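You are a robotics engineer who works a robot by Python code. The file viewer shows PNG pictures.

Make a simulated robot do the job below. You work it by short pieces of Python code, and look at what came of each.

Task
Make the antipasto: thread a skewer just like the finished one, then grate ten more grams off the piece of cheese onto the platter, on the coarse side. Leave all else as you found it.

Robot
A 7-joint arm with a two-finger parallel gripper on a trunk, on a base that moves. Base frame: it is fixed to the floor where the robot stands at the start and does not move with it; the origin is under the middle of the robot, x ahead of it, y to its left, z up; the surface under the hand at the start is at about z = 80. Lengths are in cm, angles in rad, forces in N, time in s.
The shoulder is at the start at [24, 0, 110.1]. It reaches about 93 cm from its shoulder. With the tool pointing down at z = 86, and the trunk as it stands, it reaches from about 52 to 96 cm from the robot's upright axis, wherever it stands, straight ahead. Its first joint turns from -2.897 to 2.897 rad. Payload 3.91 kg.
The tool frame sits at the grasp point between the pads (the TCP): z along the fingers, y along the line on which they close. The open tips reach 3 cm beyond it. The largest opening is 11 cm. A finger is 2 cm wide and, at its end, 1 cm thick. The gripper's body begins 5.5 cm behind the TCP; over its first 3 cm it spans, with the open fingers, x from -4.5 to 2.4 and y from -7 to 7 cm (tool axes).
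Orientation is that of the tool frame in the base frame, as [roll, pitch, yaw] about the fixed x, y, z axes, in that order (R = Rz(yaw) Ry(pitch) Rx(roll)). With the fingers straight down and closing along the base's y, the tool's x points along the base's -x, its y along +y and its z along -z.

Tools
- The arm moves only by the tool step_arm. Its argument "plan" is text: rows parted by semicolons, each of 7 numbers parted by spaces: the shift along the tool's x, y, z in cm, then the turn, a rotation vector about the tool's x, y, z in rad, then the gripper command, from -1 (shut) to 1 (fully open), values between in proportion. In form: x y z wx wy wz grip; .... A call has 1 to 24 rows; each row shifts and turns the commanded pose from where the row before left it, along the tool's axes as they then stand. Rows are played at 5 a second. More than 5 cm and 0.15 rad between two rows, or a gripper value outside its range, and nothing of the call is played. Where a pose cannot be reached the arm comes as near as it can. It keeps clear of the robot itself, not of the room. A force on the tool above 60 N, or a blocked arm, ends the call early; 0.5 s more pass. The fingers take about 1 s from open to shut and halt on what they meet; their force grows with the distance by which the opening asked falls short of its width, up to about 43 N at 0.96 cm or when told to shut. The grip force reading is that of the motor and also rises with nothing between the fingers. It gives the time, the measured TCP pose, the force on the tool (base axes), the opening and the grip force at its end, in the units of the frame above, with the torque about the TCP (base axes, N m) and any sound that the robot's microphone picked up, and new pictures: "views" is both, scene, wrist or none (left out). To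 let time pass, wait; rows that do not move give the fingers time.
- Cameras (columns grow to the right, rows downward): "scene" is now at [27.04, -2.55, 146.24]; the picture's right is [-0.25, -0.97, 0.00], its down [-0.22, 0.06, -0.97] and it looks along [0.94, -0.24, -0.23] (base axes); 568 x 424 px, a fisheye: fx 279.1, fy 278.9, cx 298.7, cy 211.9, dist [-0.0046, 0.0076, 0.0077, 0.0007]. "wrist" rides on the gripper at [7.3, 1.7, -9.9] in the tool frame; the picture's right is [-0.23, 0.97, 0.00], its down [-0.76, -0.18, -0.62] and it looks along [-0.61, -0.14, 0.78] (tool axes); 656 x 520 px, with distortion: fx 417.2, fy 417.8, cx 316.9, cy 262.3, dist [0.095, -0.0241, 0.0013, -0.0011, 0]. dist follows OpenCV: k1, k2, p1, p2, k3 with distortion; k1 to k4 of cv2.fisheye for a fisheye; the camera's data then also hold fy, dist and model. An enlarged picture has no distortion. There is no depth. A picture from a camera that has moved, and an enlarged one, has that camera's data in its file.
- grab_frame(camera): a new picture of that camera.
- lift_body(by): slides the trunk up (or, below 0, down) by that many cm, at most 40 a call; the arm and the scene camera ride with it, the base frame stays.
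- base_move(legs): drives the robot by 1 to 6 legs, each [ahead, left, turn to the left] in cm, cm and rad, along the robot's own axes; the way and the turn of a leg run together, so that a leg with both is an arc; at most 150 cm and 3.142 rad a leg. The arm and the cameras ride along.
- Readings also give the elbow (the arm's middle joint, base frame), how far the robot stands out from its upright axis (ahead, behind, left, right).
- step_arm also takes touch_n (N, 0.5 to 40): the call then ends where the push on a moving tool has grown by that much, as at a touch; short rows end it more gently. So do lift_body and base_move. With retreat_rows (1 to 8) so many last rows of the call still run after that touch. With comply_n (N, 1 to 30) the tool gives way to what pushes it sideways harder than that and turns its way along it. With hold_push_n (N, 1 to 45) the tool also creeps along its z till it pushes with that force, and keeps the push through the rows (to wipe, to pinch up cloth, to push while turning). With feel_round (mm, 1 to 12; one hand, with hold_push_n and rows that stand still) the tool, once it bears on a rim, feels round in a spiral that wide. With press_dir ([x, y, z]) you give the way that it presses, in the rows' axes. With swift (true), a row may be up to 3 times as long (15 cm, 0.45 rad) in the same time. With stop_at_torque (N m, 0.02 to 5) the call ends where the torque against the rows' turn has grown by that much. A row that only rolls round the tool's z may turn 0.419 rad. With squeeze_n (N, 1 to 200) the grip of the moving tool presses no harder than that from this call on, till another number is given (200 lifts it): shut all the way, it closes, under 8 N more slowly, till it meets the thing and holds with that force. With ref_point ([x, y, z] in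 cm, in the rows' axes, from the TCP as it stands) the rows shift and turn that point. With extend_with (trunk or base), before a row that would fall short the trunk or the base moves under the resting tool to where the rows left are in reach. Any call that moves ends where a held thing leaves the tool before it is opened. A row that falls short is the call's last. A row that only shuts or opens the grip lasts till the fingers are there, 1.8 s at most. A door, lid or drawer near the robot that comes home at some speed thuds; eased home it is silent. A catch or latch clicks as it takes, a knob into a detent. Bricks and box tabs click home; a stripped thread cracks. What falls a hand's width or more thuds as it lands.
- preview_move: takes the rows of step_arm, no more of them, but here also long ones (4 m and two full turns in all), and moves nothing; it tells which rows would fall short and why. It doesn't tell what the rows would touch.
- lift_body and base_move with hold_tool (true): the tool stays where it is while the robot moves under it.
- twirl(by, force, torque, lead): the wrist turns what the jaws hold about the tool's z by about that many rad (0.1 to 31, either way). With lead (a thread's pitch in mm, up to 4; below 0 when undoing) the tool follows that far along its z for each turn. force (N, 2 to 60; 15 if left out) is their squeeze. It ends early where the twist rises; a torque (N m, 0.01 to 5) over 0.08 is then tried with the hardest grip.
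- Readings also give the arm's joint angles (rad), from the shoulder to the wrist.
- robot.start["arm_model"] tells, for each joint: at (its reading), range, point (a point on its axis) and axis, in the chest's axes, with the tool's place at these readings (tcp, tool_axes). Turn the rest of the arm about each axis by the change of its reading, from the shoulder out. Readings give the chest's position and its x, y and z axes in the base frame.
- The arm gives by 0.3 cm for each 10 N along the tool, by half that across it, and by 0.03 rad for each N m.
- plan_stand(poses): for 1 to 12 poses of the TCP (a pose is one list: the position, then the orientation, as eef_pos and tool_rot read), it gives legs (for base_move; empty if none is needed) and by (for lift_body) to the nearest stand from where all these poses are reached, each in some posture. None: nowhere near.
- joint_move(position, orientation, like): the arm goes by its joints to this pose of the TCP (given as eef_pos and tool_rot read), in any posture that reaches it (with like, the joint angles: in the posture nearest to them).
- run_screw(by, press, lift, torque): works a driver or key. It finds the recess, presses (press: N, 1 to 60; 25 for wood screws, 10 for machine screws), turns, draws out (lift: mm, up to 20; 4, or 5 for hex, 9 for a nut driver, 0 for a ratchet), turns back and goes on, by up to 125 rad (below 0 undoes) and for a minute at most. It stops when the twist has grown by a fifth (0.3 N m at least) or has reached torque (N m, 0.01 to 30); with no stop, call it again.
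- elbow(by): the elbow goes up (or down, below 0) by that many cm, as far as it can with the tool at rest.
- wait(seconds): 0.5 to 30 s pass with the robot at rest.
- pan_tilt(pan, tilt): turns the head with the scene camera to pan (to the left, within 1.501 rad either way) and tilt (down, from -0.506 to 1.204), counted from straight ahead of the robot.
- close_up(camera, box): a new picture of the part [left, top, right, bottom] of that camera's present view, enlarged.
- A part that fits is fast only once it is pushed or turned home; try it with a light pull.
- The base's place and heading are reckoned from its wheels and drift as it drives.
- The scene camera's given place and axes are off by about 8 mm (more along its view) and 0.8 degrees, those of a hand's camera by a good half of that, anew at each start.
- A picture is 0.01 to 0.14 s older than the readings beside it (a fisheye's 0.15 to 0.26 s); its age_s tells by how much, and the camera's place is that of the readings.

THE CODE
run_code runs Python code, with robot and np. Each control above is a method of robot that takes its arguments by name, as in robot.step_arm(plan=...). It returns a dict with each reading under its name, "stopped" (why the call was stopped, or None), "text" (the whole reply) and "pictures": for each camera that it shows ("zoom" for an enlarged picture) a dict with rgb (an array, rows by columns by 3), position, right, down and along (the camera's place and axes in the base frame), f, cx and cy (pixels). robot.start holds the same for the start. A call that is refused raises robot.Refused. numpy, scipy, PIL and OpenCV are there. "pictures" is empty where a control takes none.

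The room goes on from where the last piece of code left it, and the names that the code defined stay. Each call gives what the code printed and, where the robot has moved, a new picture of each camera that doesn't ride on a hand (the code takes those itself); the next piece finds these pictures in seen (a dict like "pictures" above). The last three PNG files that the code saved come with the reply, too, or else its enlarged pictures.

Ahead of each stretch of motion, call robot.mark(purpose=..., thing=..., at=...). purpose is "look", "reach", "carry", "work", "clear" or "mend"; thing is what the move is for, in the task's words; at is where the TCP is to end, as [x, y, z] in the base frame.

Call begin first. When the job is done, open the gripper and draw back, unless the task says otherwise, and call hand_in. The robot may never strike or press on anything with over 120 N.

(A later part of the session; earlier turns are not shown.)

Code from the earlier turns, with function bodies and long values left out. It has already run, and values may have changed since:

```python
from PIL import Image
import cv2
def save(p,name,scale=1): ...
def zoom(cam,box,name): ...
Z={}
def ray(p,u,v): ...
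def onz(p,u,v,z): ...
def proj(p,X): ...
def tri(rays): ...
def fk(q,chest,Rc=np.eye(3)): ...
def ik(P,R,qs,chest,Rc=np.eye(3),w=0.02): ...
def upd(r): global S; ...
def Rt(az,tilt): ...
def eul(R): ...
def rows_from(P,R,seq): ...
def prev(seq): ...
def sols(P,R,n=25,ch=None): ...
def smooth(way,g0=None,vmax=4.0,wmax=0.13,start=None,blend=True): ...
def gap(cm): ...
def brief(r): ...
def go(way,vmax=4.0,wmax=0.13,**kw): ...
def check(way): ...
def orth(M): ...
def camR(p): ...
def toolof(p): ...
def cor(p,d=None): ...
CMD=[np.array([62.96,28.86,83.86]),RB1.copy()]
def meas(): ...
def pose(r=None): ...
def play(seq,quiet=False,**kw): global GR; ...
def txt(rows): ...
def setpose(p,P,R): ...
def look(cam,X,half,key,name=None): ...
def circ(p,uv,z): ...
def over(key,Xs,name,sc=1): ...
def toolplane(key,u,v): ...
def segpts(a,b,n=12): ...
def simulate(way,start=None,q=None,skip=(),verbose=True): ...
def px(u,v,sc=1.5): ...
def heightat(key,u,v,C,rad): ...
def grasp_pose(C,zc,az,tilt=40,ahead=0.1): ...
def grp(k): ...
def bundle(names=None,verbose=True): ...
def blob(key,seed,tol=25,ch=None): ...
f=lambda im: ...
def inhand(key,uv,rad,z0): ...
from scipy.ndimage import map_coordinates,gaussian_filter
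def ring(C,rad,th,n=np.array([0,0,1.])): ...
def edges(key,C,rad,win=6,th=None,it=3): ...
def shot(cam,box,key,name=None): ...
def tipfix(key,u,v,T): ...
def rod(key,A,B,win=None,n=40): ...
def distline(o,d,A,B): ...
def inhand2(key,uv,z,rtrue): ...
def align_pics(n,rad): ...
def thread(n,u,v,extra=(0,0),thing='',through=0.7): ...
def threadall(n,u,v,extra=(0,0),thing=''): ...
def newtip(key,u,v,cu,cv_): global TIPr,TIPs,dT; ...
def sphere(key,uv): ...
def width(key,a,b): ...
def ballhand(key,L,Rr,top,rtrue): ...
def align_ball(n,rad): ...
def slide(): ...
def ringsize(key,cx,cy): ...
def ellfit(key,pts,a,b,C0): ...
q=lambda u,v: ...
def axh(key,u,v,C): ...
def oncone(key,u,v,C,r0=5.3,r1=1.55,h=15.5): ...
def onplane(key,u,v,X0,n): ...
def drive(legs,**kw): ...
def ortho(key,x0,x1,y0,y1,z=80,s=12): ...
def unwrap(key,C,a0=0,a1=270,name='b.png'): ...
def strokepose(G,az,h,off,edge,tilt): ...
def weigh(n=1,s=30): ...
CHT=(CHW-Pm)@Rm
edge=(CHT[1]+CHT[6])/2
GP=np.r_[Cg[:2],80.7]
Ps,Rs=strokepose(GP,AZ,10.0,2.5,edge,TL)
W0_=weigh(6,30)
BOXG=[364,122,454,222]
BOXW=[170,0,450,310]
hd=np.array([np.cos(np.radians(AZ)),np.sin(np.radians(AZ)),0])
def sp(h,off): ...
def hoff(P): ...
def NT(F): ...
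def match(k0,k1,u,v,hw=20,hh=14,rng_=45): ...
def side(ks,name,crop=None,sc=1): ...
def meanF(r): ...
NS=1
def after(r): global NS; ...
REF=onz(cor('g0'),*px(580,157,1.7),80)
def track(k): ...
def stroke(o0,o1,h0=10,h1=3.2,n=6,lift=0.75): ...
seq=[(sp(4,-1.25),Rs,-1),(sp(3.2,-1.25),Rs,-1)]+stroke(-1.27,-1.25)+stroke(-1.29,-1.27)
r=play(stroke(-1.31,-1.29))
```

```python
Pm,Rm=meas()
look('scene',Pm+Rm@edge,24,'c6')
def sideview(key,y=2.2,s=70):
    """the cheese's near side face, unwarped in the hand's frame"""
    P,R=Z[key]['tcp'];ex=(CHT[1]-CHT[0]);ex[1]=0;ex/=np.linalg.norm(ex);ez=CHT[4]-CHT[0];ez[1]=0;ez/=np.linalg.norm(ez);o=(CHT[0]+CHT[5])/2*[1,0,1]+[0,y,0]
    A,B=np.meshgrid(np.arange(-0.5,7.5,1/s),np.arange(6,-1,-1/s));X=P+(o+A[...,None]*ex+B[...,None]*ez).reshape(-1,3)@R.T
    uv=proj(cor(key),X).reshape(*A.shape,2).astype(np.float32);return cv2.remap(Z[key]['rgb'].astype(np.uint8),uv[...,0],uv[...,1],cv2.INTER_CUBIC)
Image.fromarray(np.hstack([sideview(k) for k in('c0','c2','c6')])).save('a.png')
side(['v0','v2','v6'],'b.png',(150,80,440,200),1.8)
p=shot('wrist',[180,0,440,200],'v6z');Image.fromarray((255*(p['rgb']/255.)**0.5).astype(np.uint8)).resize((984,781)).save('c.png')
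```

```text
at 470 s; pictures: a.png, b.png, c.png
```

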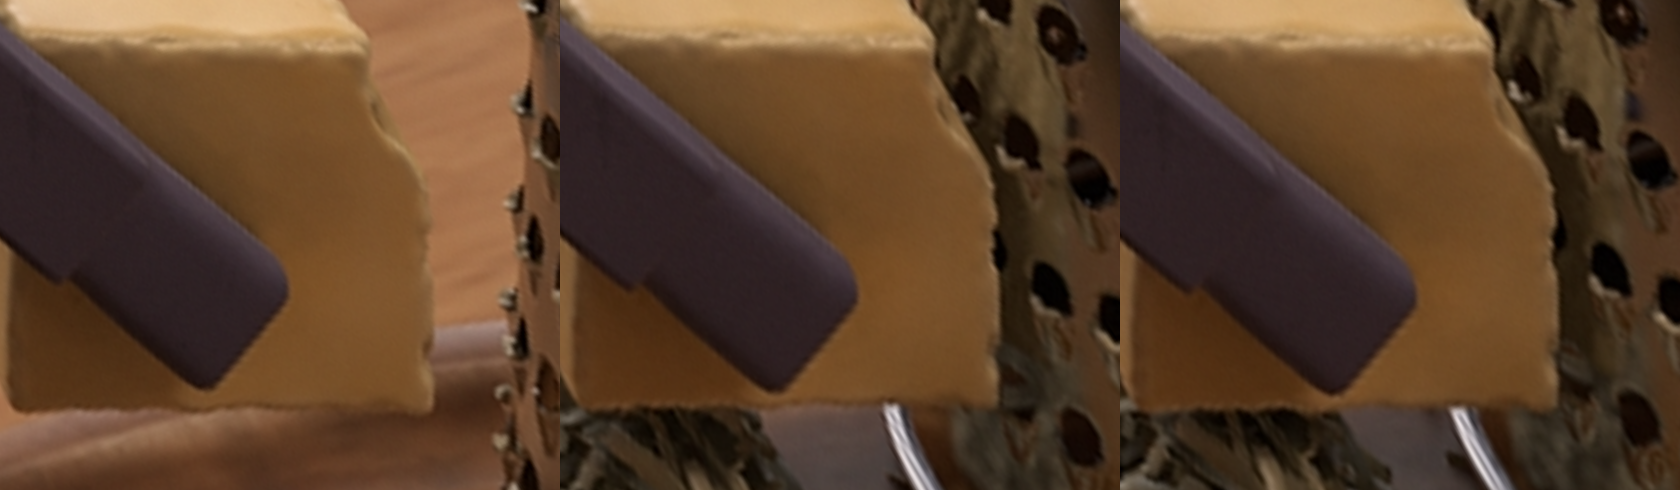

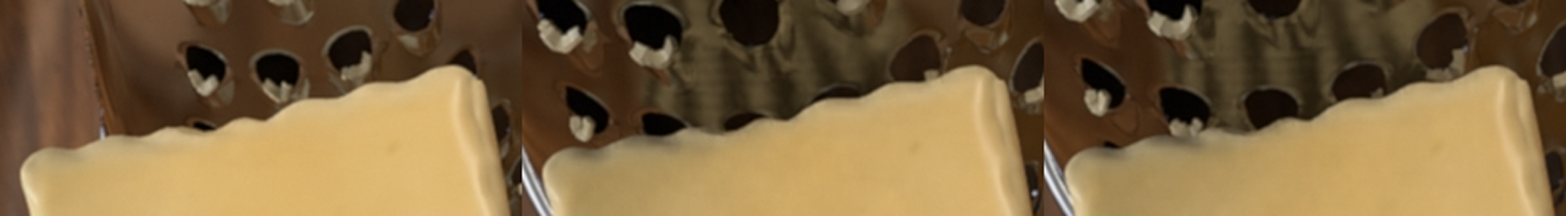

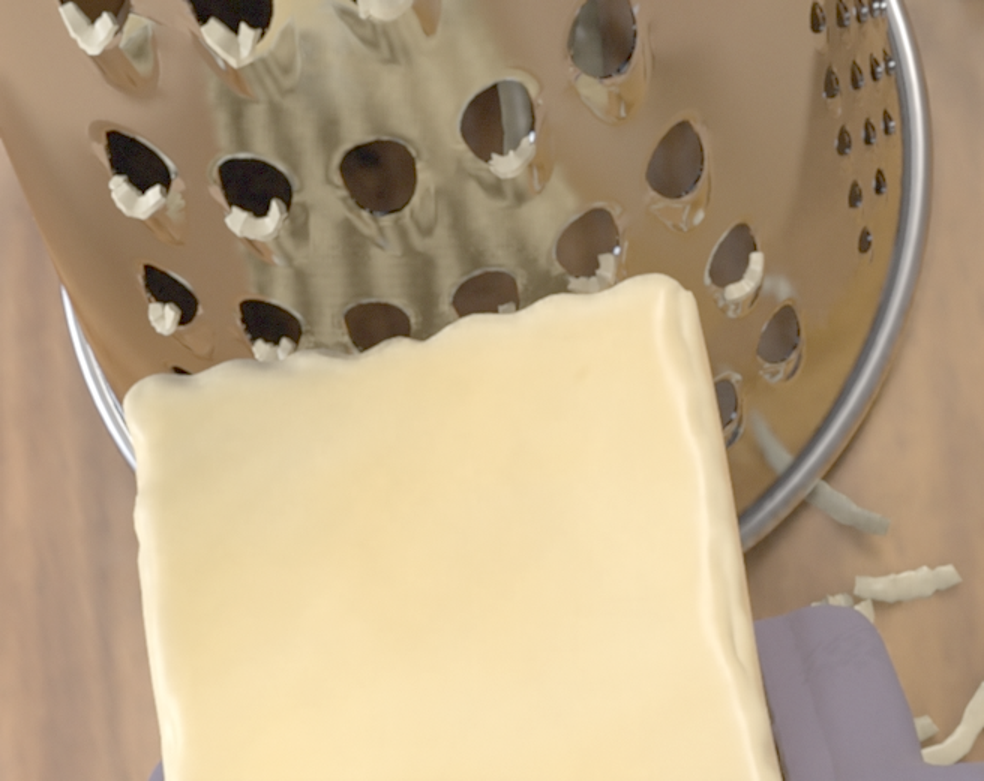

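```python
OFF=-1.3;NST=6
def batch(n,feed,**kw):
    global OFF,NST
    for i in range(n//2):
        seq=[]
        for j in range(2):
            OFF-=feed;NST+=1;seq+=stroke(OFF-0.02,OFF,**kw)
        r=play(seq,quiet=True);print(NST,round(OFF,2),NT(r['contact_force']),r['stopped'],[l for l in r['text'].split('\n') if 'sound' in l or 'heard' in l])
        if r['stopped']:break
    o=after(r);Pm,Rm=meas();look('scene',Pm+Rm@edge,24,'c%d'%NS)
    Image.fromarray(np.hstack([sideview(k) for k in('c2','c%d'%NS)])).save('c.png')
    p=shot('wrist',[180,0,440,200],'v%dz'%NS);Image.fromarray((255*(p['rgb']/255.)**0.6).astype(np.uint8)).resize((984,781)).save('b.png')
batch(6,0.04)
```

```text
8 -1.38 (np.float64(0.8), np.float64(-0.31)) None []
10 -1.46 (np.float64(-0.41), np.float64(0.0)) None []
12 -1.54 (np.float64(0.5), np.float64(0.28)) None []
F [0.08, 0.06, -1.28] N,T (np.float64(0.13), np.float64(0.19)) pos (np.float64(3.19), np.float64(-1.46), np.float64(0.06)) gap 4.39
ref [0.4 0. ] 0.99 | top [ 0.06 -1.77] along 1.71 0.99 | base [-0.07 -1.75] along 1.72 0.95 | platter [-0.26 -0.56] along 0.61 0.97 |
at 497 s; pictures: scene, a.png, c.png, b.png
```

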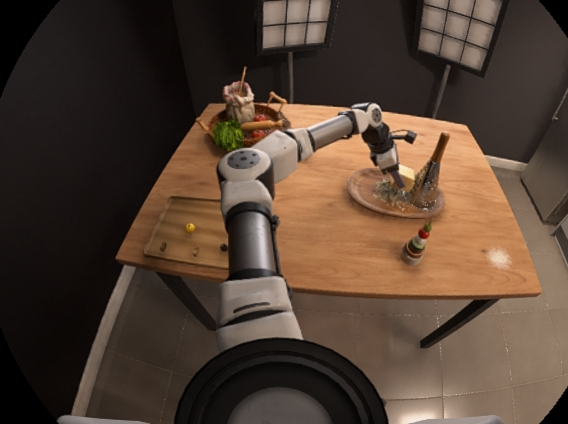

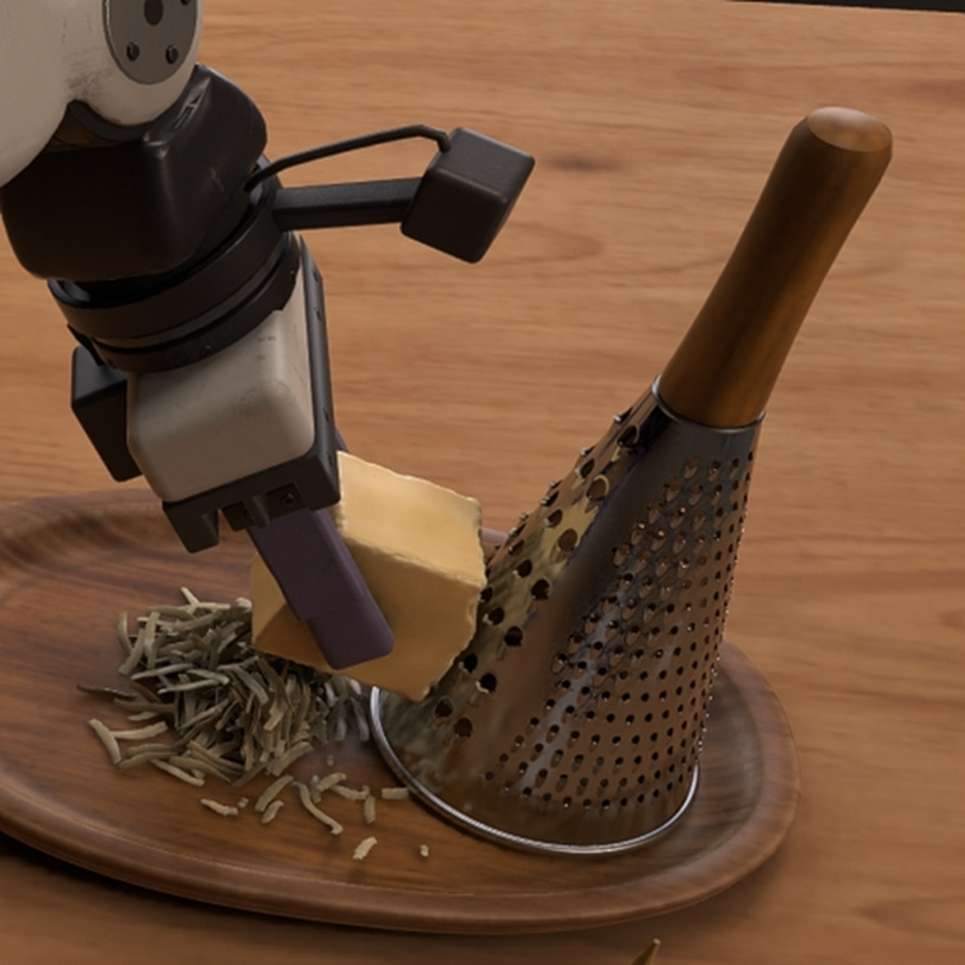

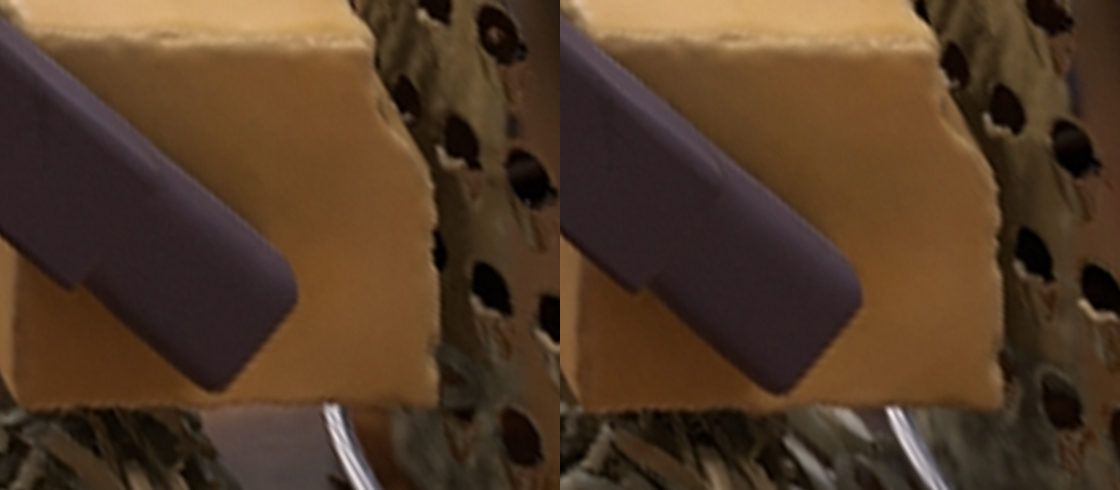

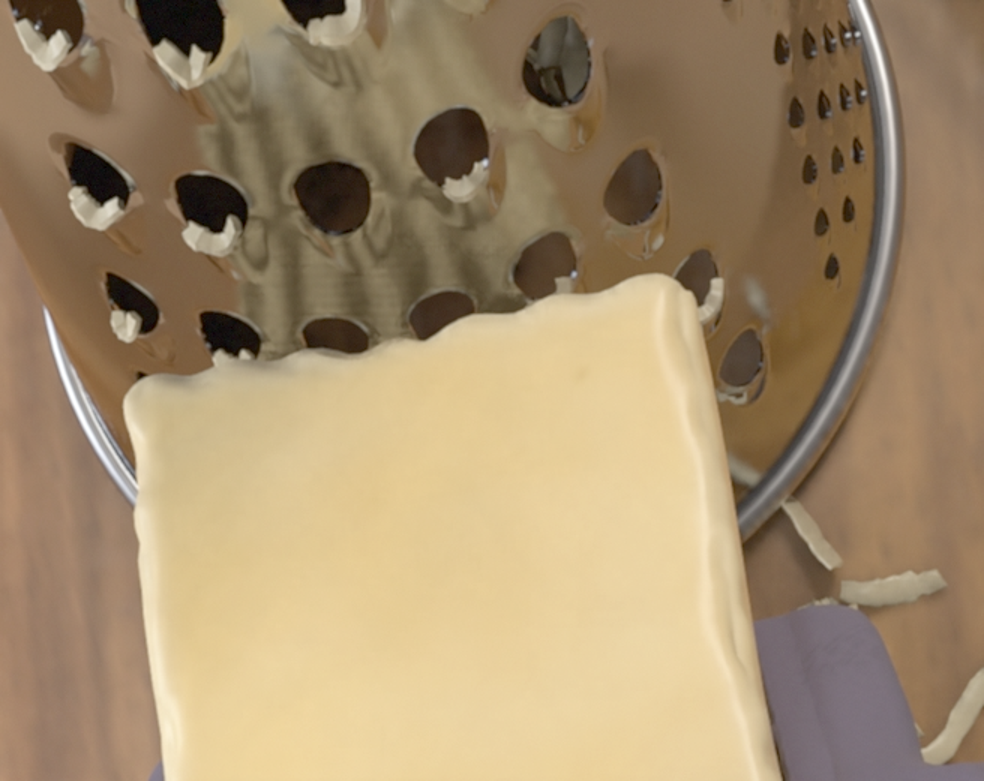

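```python
def standoff():
    r=play([(sp(3.8,OFF+0.8),Rs,-1),(sp(7,OFF+1.3),Rs,-1),(sp(10,OFF+1.5),Rs,-1),(sp(10.6,OFF+1.5),Rs,-1)]);return r
r=standoff()
W1_=weigh(4,30)
NS+=1
shot('scene',BOXG,'g%d'%NS);track('g%d'%NS)
shot('scene',[372,166,420,214],'h%d'%NS);save(Z['h%d'%NS],'a.png',1.7)
Pm,Rm=meas();look('scene',Pm+Rm@edge,24,'c%d'%NS);Image.fromarray(np.hstack([sideview(k) for k in('c0','c%d'%NS)])).save('c.png')
side(['g0','g%d'%NS],'b.png',(20,230,480,560),1.7)
```

```text
t 501.5 pos [81.07, -31.36, 96.43] rot [-3.141, -0.625, -1.793] F [0.3, -0.1, -1.9] T [0.01, 0.0, -0.01] gap 4.4 20.4 stop None
  q [-0.269, 1.597, 1.545, 1.178, 1.052, 1.222, 0.969] elbow [58.8, 6.33, 111.64] chest [13.22, 0.21, 110.5]
  > joints allow a turn about the tool's z of: [2.094, -4.538]
  meas-cmd [-0.242  0.07  -0.215] [-0.004  0.     0.005]
['mean force: [0.01, 0.0, -1.51]']
[[ 0.01  0.08 -0.04  0.02]
 [ 0.    0.03  0.   -0.06]
 [-1.51 -1.47 -1.5  -1.47]] [ 0.017 -0.007 -1.488]
ref [0.3 0. ] 0.99 | top [-0.11 -1.66] along 1.64 0.99 | base [-0.13 -1.69] along 1.68 0.93 | platter [-0.26 -0.56] along 0.61 0.98 |
at 627 s; pictures: scene, a.png, c.png, b.png
```

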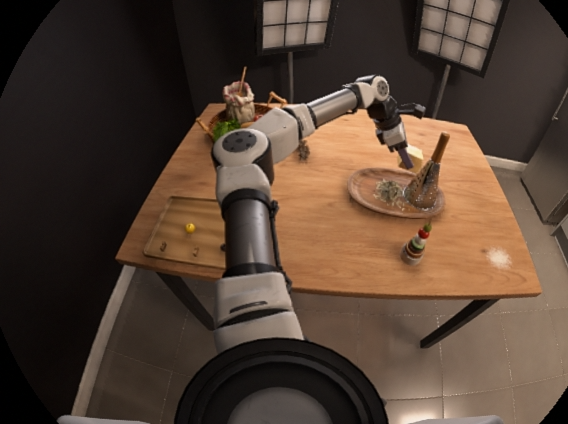

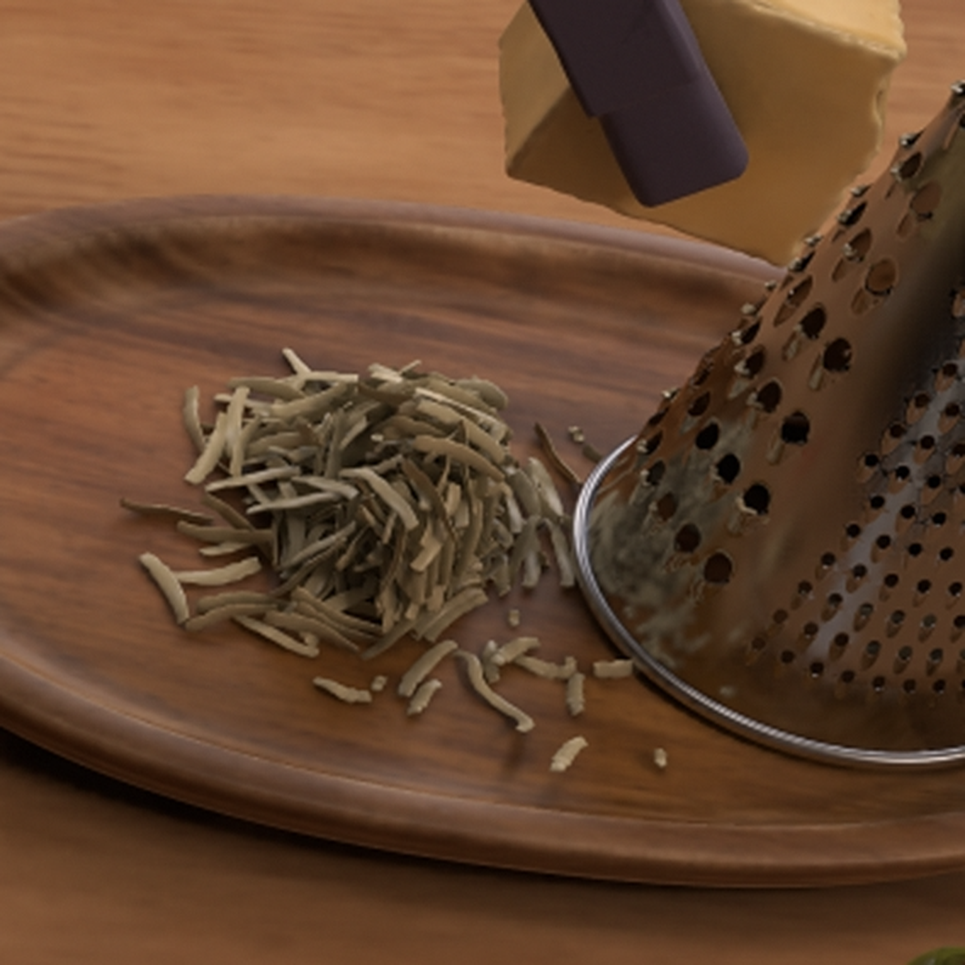

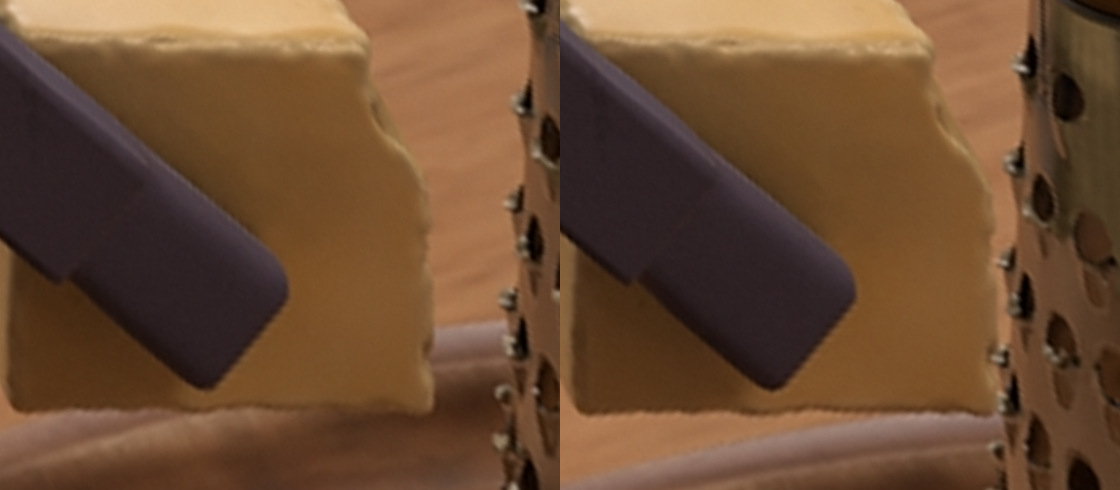

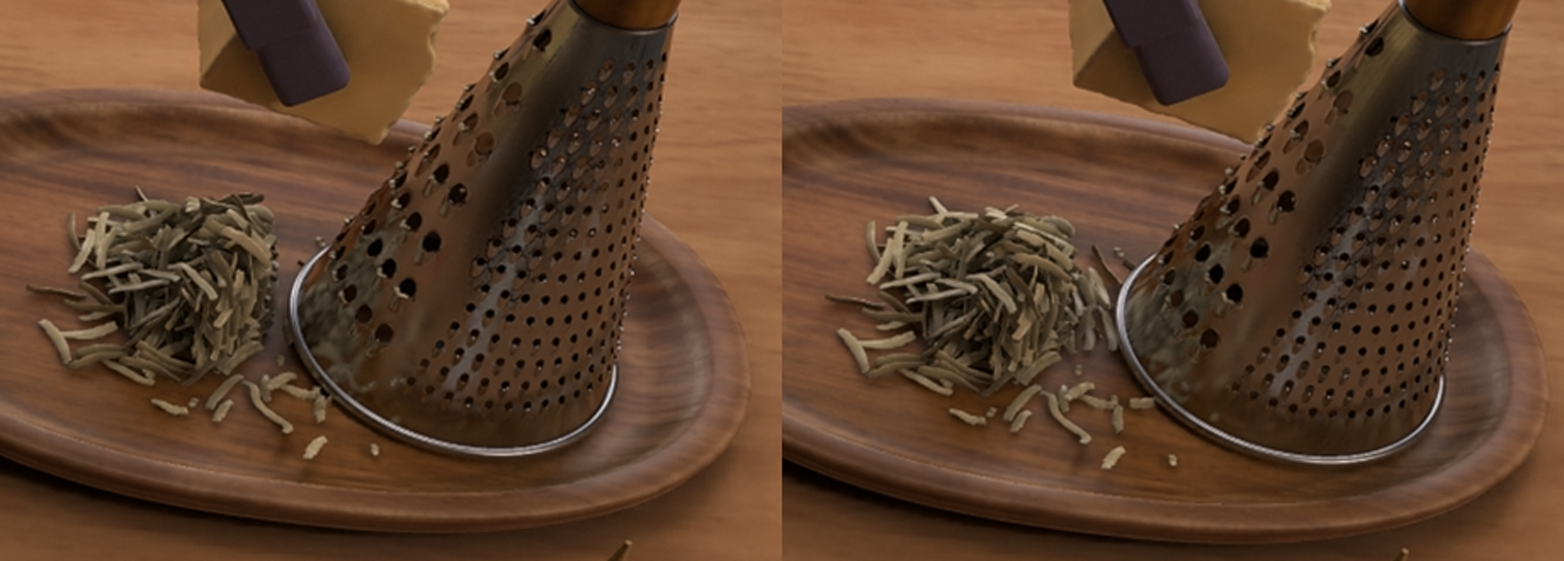

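```python
def loop(oc,dp):
    prof=[(10.8,0.55),(10.1,0.1),(9.0,-0.8*dp),(7.8,-dp),(6.6,-dp),(5.5,-0.9*dp),(4.5,0.0),(3.9,0.6),(6.8,1.1),(10.2,1.1)]
    return [(sp(h,oc+o),Rs,-1) for h,o in prof]
def status(w=0):
    global NS
    NS+=1;r=upd(robot.wait(seconds=0.5))
    if w: WL.append((NST,weigh(w,30)))
    shot('scene',BOXG,'g%d'%NS);o=track('g%d'%NS);save(Z['g%d'%NS],'a.png',1.5)
    Pm,Rm=meas();look('scene',Pm+Rm@edge,24,'c%d'%NS);Image.fromarray(np.hstack([sideview(k) for k in('c0','c%d'%NS)])).save('c.png')
    shot('wrist',BOXW,'v%d'%NS);save(Z['v%d'%NS],'b.png',1.2);print('NS',NS,'gap',r['finger_gap']);return o
WL=[(0,W0_),(12,W1_)]
def loops(n,dp,feed,rest=2.6):
    global OFF,NST
    for i in range(0,n,2):
        seq=[]
        for j in range(min(2,n-i)):
            NST+=1;seq+=loop(OFF,dp);OFF-=feed
        if i+2>=n: seq=seq[:-2]+[(sp(6.8,OFF+rest*.7),Rs,-1),(sp(10.2,OFF+rest),Rs,-1)]
        if i==0: seq=[(sp(10.9,OFF+1.3),Rs,-1)]+seq
        r=play(seq,quiet=True);print(NST,round(OFF,2),r['stopped'],[l for l in r['text'].split('\n') if 'sound' in l or 'heard' in l])
        if r['stopped']:break
OFF=-1.54
loops(4,0.3,0.015);o=status()
```

```text
14 -1.57 None []
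16 -1.6 None []
ref [-0.1  0. ] 0.99 | top [-0.04 -1.92] along 1.88 0.99 | base [-0.13 -1.89] along 1.87 0.93 | platter [-0.29 -0.74] along 0.79 0.97 | 
NS 9 gap 4.4
at 646 s; pictures: scene, a.png, c.png, b.png
```

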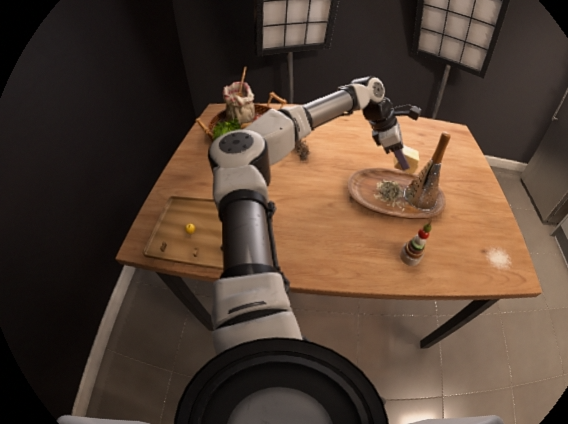

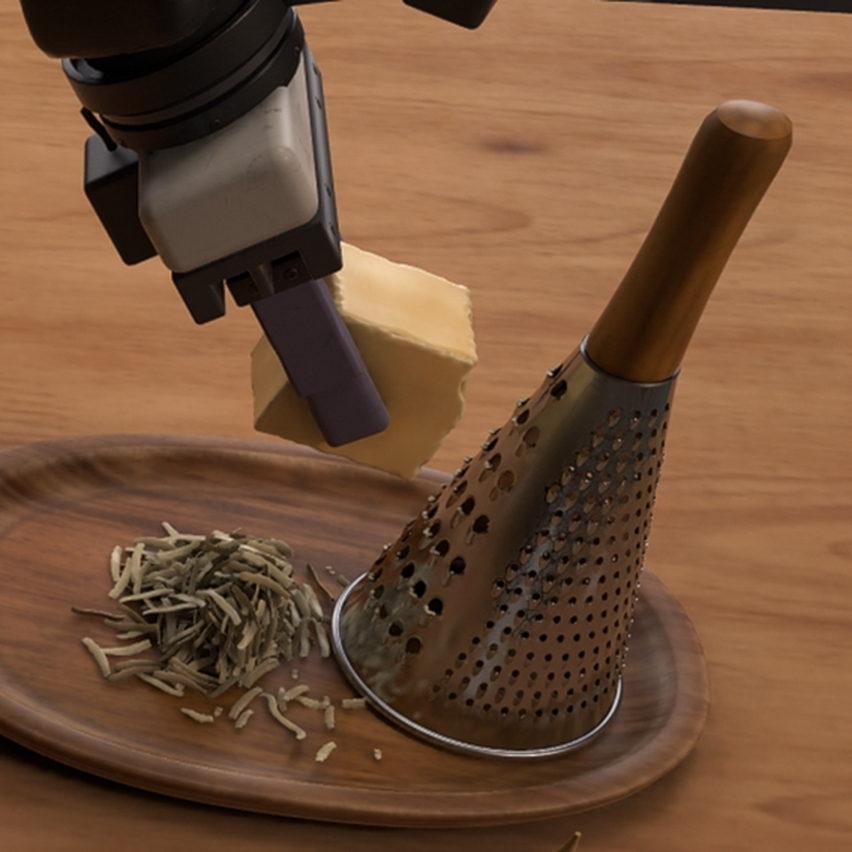

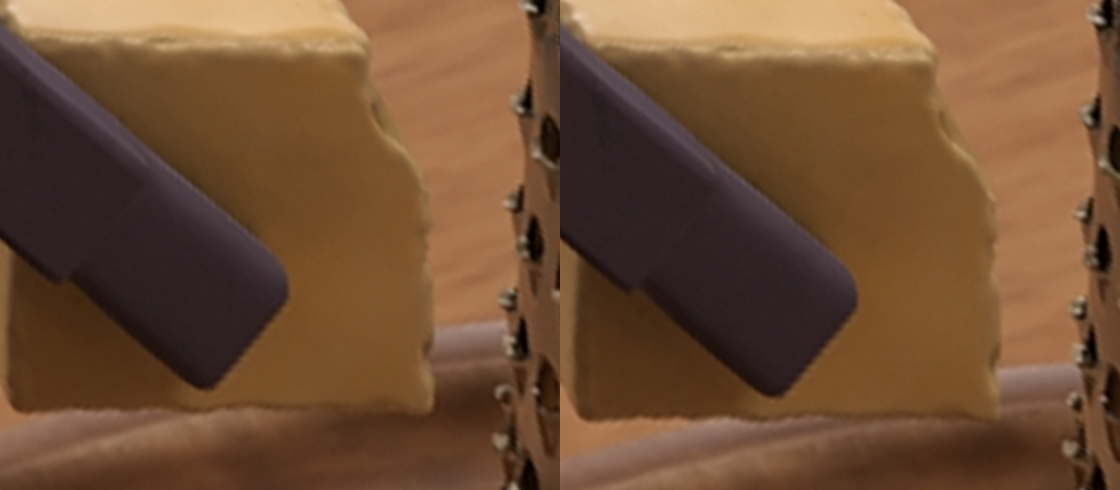

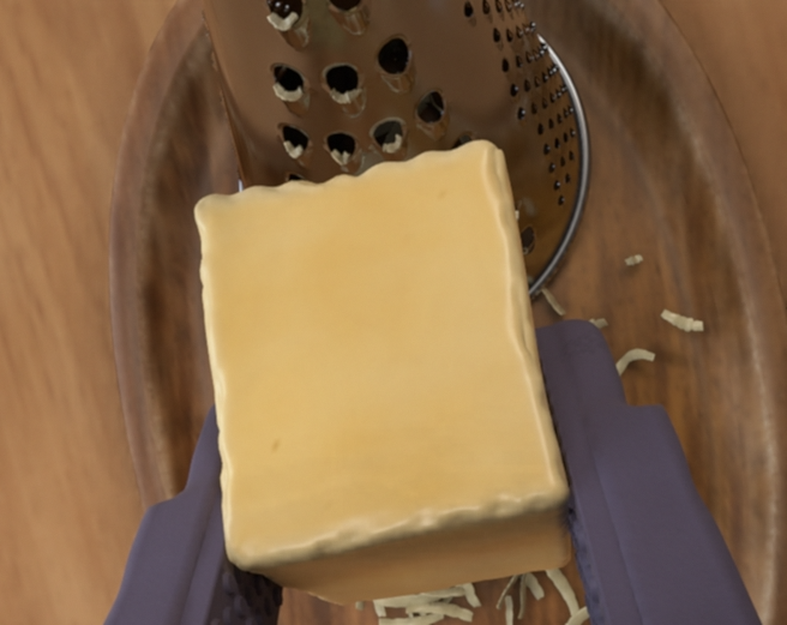

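```python
def aligned(k):
    a=sideview('c0');b=sideview(k)
    f=lambda im:gaussian_filter((im[...,0].astype(np.float32)-im[...,2])/(im.astype(np.float32).sum(2)+1),1.0)
    A,B=f(a),f(b);T=A[200:400,90:320];m=cv2.matchTemplate(B[170:430,60:350],T,cv2.TM_CCOEFF_NORMED)
    j,i=np.unravel_index(m.argmax(),m.shape)
    dx=(m[j,i-1]-m[j,i+1])/(2*(m[j,i-1]-2*m[j,i]+m[j,i+1]));dy=(m[j-1,i]-m[j+1,i])/(2*(m[j-1,i]-2*m[j,i]+m[j+1,i]))
    return cv2.warpAffine(b,np.float32([[1,0,-(i+dx-30)],[0,1,-(j+dy-30)]]),b.shape[1::-1],flags=cv2.INTER_CUBIC)
ks=['c0','c2','c6','c7','c8','c9']
ims=[aligned(k)[30:430,350:460].copy() for k in ks]
for im in ims: im[::4,80]=[0,255,255]
Image.fromarray(cv2.resize(np.clip(np.hstack(ims)*1.5,0,255).astype(np.uint8),None,fx=2.2,fy=2.2,interpolation=cv2.INTER_CUBIC)).save('a.png')
side(['v0','v9'],'b.png',(150,80,440,200),2.6)
```

```text
at 646 s; pictures: a.png, b.png
```

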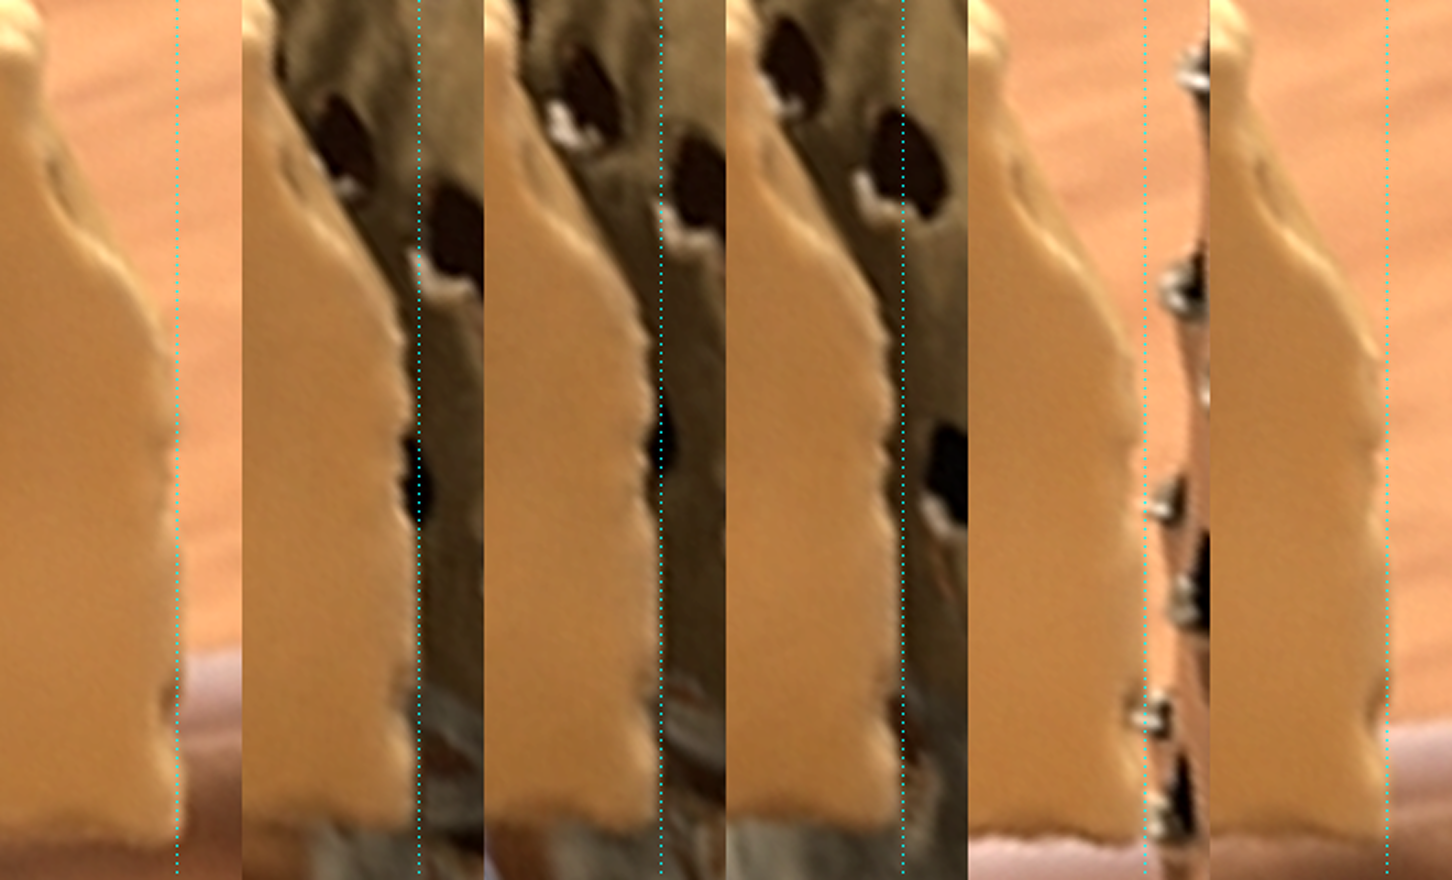

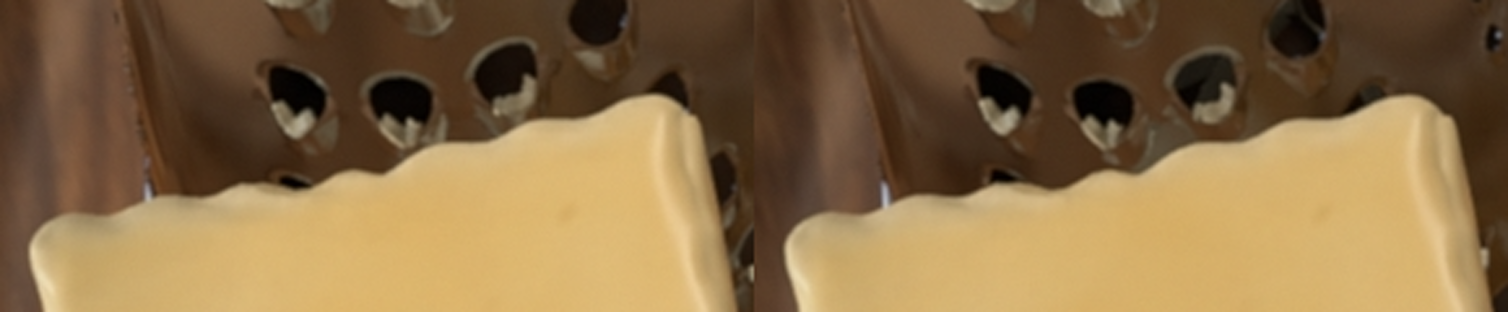

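```python
WL.append((NST,weigh(6,30)))
p=shot('wrist',[235,0,365,100],'v9z');Image.fromarray((255*np.clip(p['rgb']/160.,0,1)**0.5).astype(np.uint8)).resize((984,781)).save('a.png')
p=shot('scene',[400,165,448,213],'s9z');Image.fromarray((255*np.clip(p['rgb']/160.,0,1)**0.5).astype(np.uint8)).resize((1100,1100),Image.LANCZOS).save('b.png')
for k,pts in (('v7z',[(555,60),(450,145),(332,195),(545,265),(440,315)]),('v6z',[(605,35),(515,115),(378,175),(588,240)]),('v2z',[(445,65),(345,155),(228,210)])):
    print(k,[onz(cor(k),*px(*a),80.8)[:2].round(1) for a in pts])
```

```text
['mean force: [0.04, 0.05, -1.44]']
[[ 0.04  0.01 -0.02 -0.03 -0.02  0.01]
 [ 0.05 -0.04  0.01 -0.01 -0.01 -0.03]
 [-1.44 -1.56 -1.49 -1.52 -1.5  -1.47]] [-0.002 -0.005 -1.497]
v7z [array([ 77.4, -41.2]), array([ 79. , -40.9]), array([ 80.6, -41. ]), array([ 78.5, -39. ]), array([ 80., -39.])]
v6z [array([ 77.1, -40.9]), array([ 78.4, -40.6]), array([ 80.3, -40.7]), array([ 78.2, -38.8])]
v2z [array([ 77.1, -40.6]), array([ 78.7, -40.2]), array([ 80.3, -40.3])]
at 830 s; pictures: scene, a.png, b.png
```

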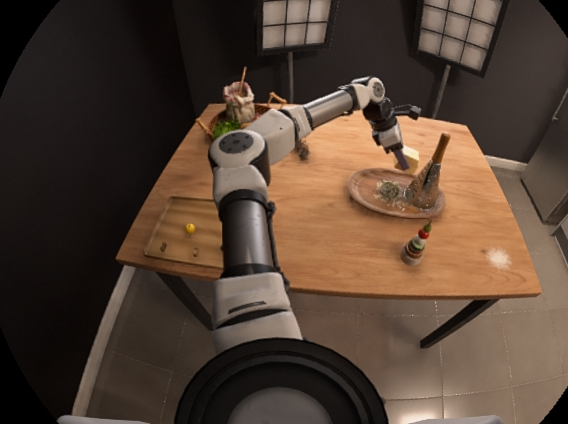

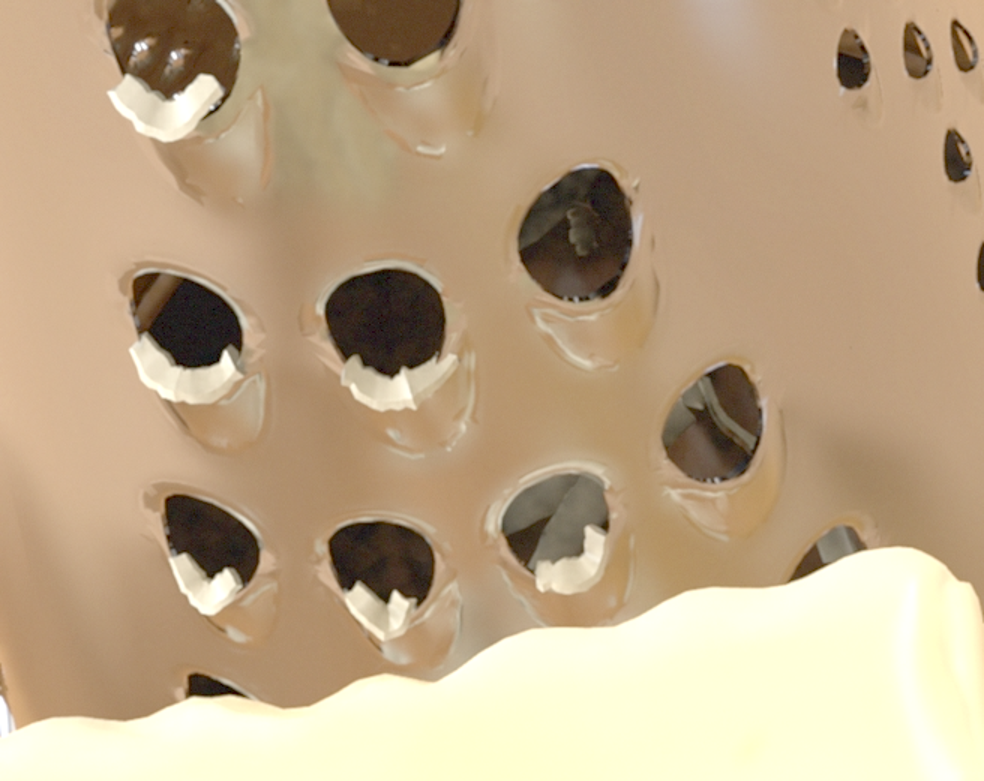

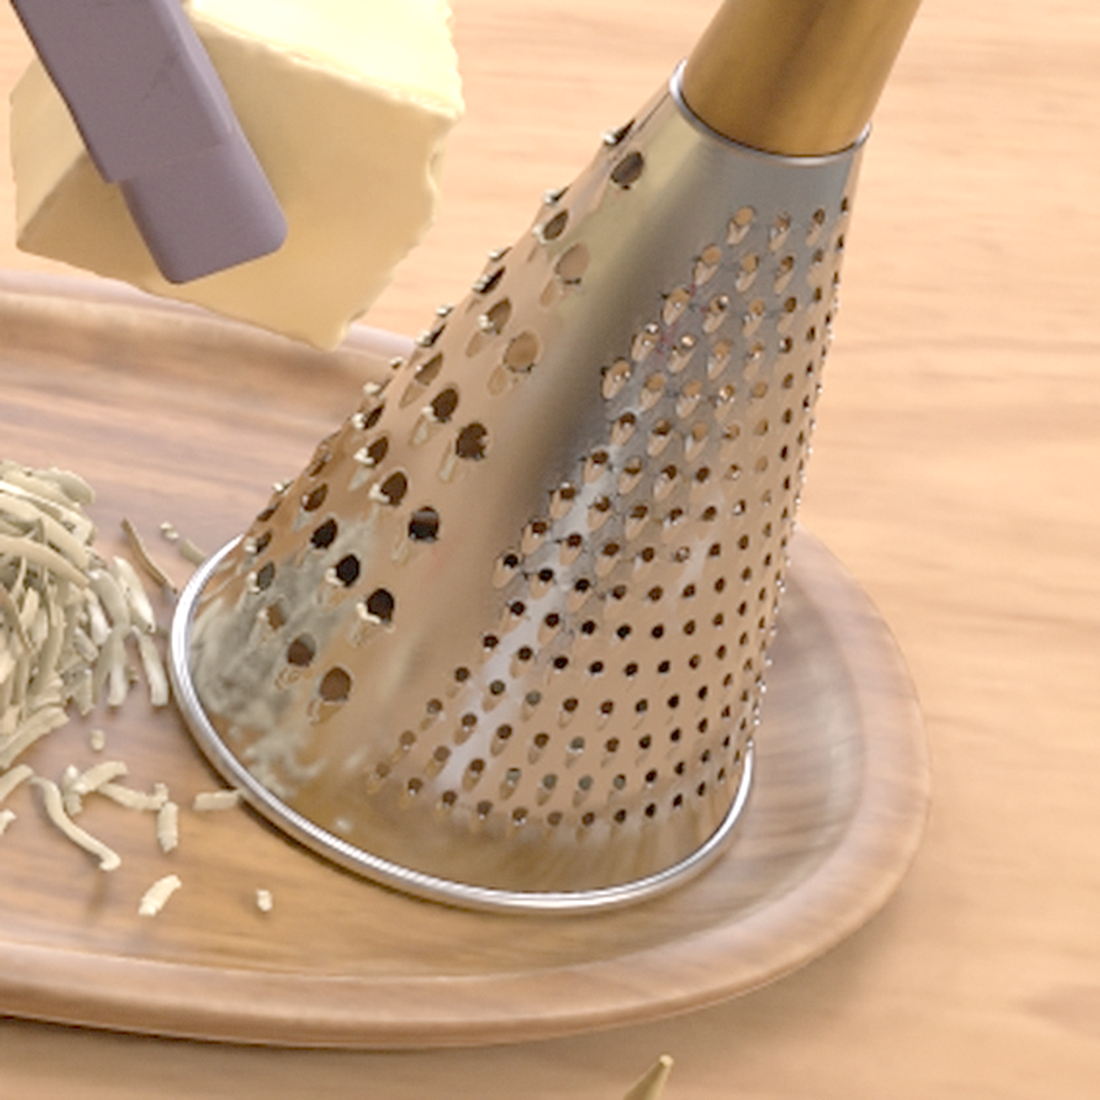

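```python
def loop(oc,dp):
    prof=[(10.9,0.2),(10.3,-0.5*dp),(9.3,-dp),(8.1,-dp),(6.9,-dp),(5.7,-dp),(4.6,-dp),(3.8,-0.2*dp),(3.7,0.55),(7.0,0.9),(10.4,0.7)]
    return [(sp(h,oc+o-0.028*(h-4)),Rs,-1) for h,o in prof]
OFF=-1.70
loops(8,0.25,0.02);o=status()
ks=['c0','c9','c%d'%NS]
def profs(ks,name='c.png'):
    ims=[aligned(k)[30:430,320:460].copy() for k in ks]
    for im in ims: im[::4,110]=[0,255,255]
    Image.fromarray(cv2.resize(np.clip(np.hstack(ims)*1.4,0,255).astype(np.uint8),None,fx=2.0,fy=2.0,interpolation=cv2.INTER_CUBIC)).save(name)
profs(ks)
def holes(name='b.png'):
    p=shot('wrist',[235,0,365,100],'v%dz'%NS);Image.fromarray((255*np.clip(p['rgb']/230.,0,1)**0.5).astype(np.uint8)).resize((984,781)).save(name)
holes()
```

```text
18 -1.74 None []
20 -1.78 None []
22 -1.82 None []
24 -1.86 None []
ref [-0.1  0. ] 0.99 | top [-0.3  -2.41] along 2.41 0.9 | base [-0.36 -2.4 ] along 2.42 0.93 | platter [-0.46 -1.29] along 1.36 0.97 | 
NS 10 gap 4.4
at 859 s; pictures: scene, a.png, c.png, b.png
```

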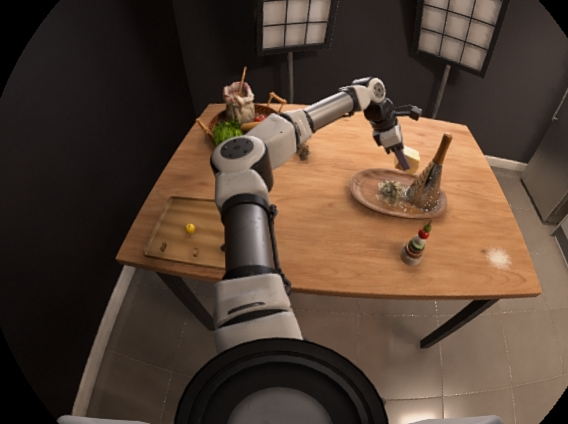

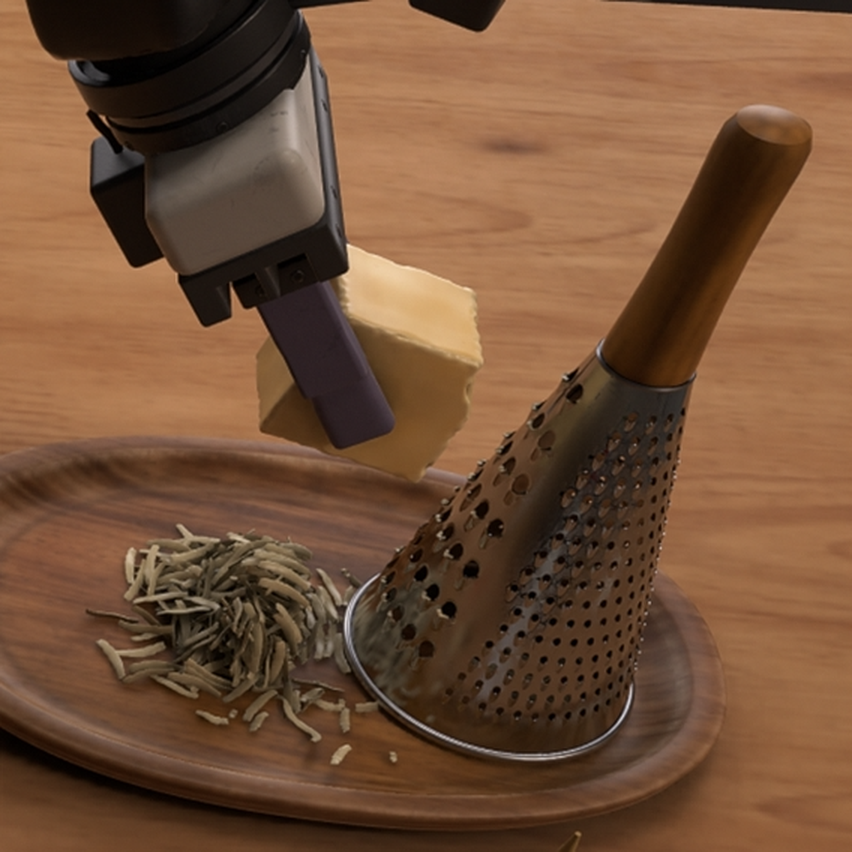

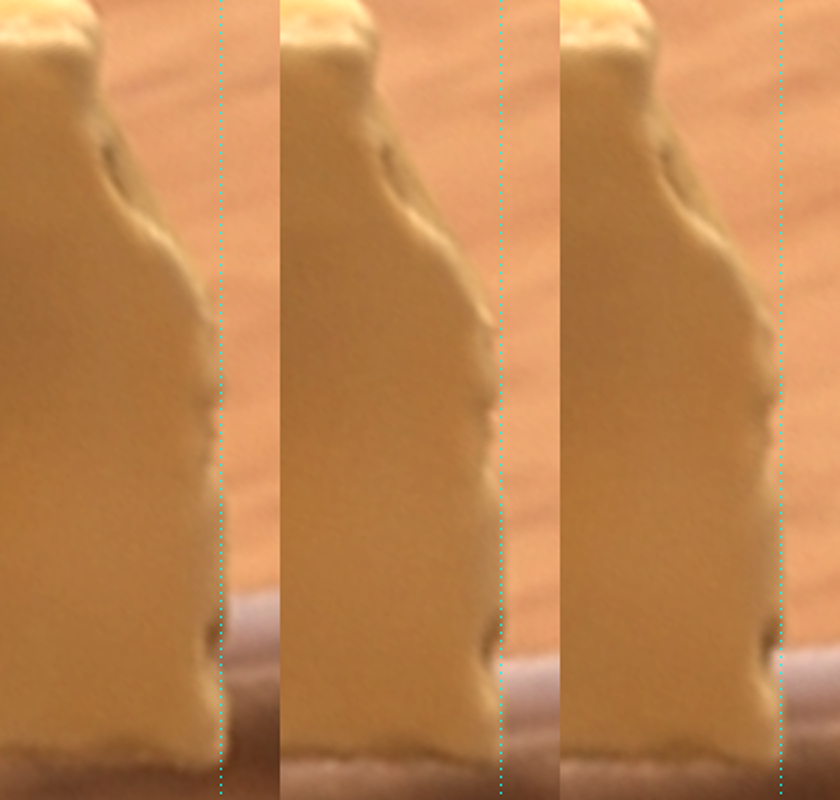

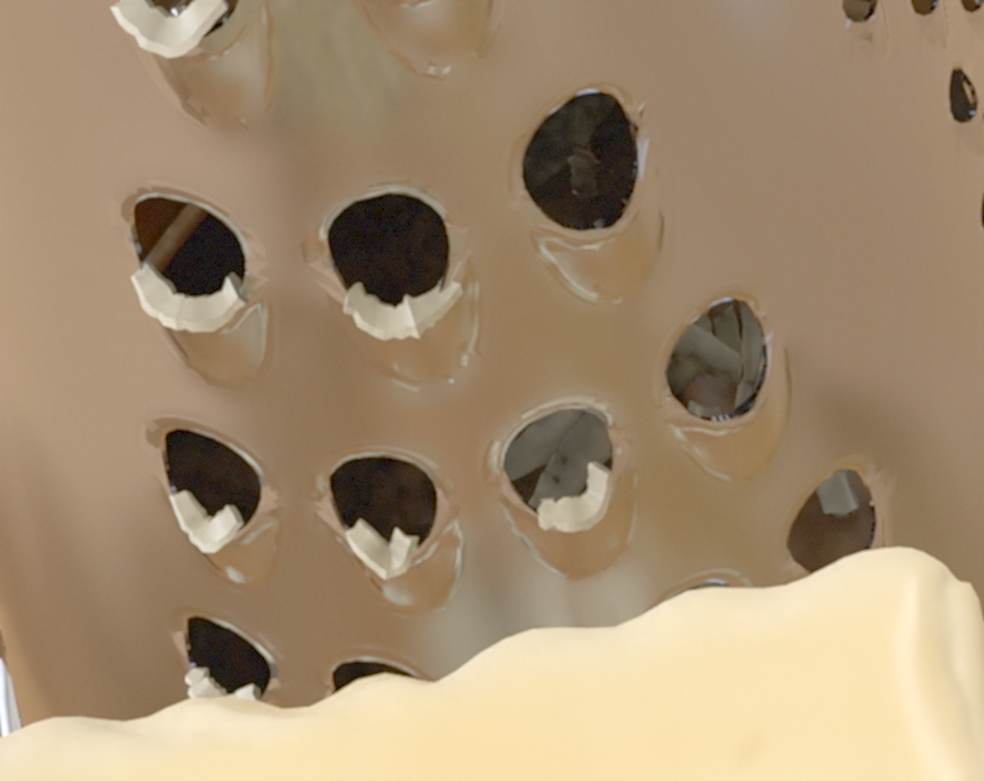

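```python
BIAS=np.array([0.17,0.02,0.3])
PD=[float(x) for x in Rs.T@(-hd)]
def fstroke(oc,push,h0=10.2,h1=3.8,n=11,verbose=True):
    global NST
    P,_=pose();h,o,l=hoff(P)
    pre=[(sp(h+0.3,o+0.5),Rs,-1),(sp(7,oc+0.8),Rs,-1)] if h<6 else [(sp(h0,(o+oc)/2),Rs,-1)]
    r=play(pre+[(sp(h0,oc+0.5),Rs,-1),(sp(h0+0.1,oc+0.1),Rs,-1),(sp(h0,oc),Rs,-1)],quiet=True)
    a=hoff(meas()[0]+BIAS);f0=NT(r['contact_force']);t0=r['t']
    r=play([(sp(h0+(h1-h0)*t,oc),Rs,-1) for t in np.linspace(0,1,n+1)[1:]],quiet=not verbose,hold_push_n=push,press_dir=PD)
    CMD[0]=CMD[0]+BIAS;CMD[1]=Rs.copy();NST+=1
    print(NST,'top',np.array(a),np.array(f0),'end',np.array(hoff(CMD[0])),np.array(NT(r['contact_force'])),'dt',round(r['t']-t0,1),r['stopped']);return r
r=fstroke(-2.2,2.0);o=after(r)
```

```text
t 867.0 pos [81.05, -32.57, 89.3] rot [3.141, -0.623, -1.792] F [1.2, 2.3, 0.2] T [0.02, -0.04, 0.05] gap 4.4 21.2 stop None
  q [-0.239, 1.473, 1.555, 1.152, 1.154, 1.168, 0.997] elbow [58.84, 5.07, 107.2] chest [13.25, 0.15, 110.74]
  > joints allow a turn about the tool's z of: [1.92, -4.538]
  meas-cmd [0. 0. 0.] [0. 0. 0.]
25 top [10.1  -2.38 -0.13] [-0.02  0.31] end [ 3.71 -2.97 -0.19] [2.85 1.02] dt 3.7 None
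F [0.72, 2.3, 0.17] N,T (np.float64(2.74), np.float64(1.02)) pos (np.float64(3.7), np.float64(-2.92), np.float64(-0.16)) gap 4.4
ref [ 13.6 -42.9] 0.59 | top [ 3.72 -0.64] along -0.22 0.73 | base [-0.26 -3.11] along 3.09 0.67 | platter [-0.66 -1.7 ] along 1.81 0.96 |
at 871 s; pictures: scene, a.png, b.png
```

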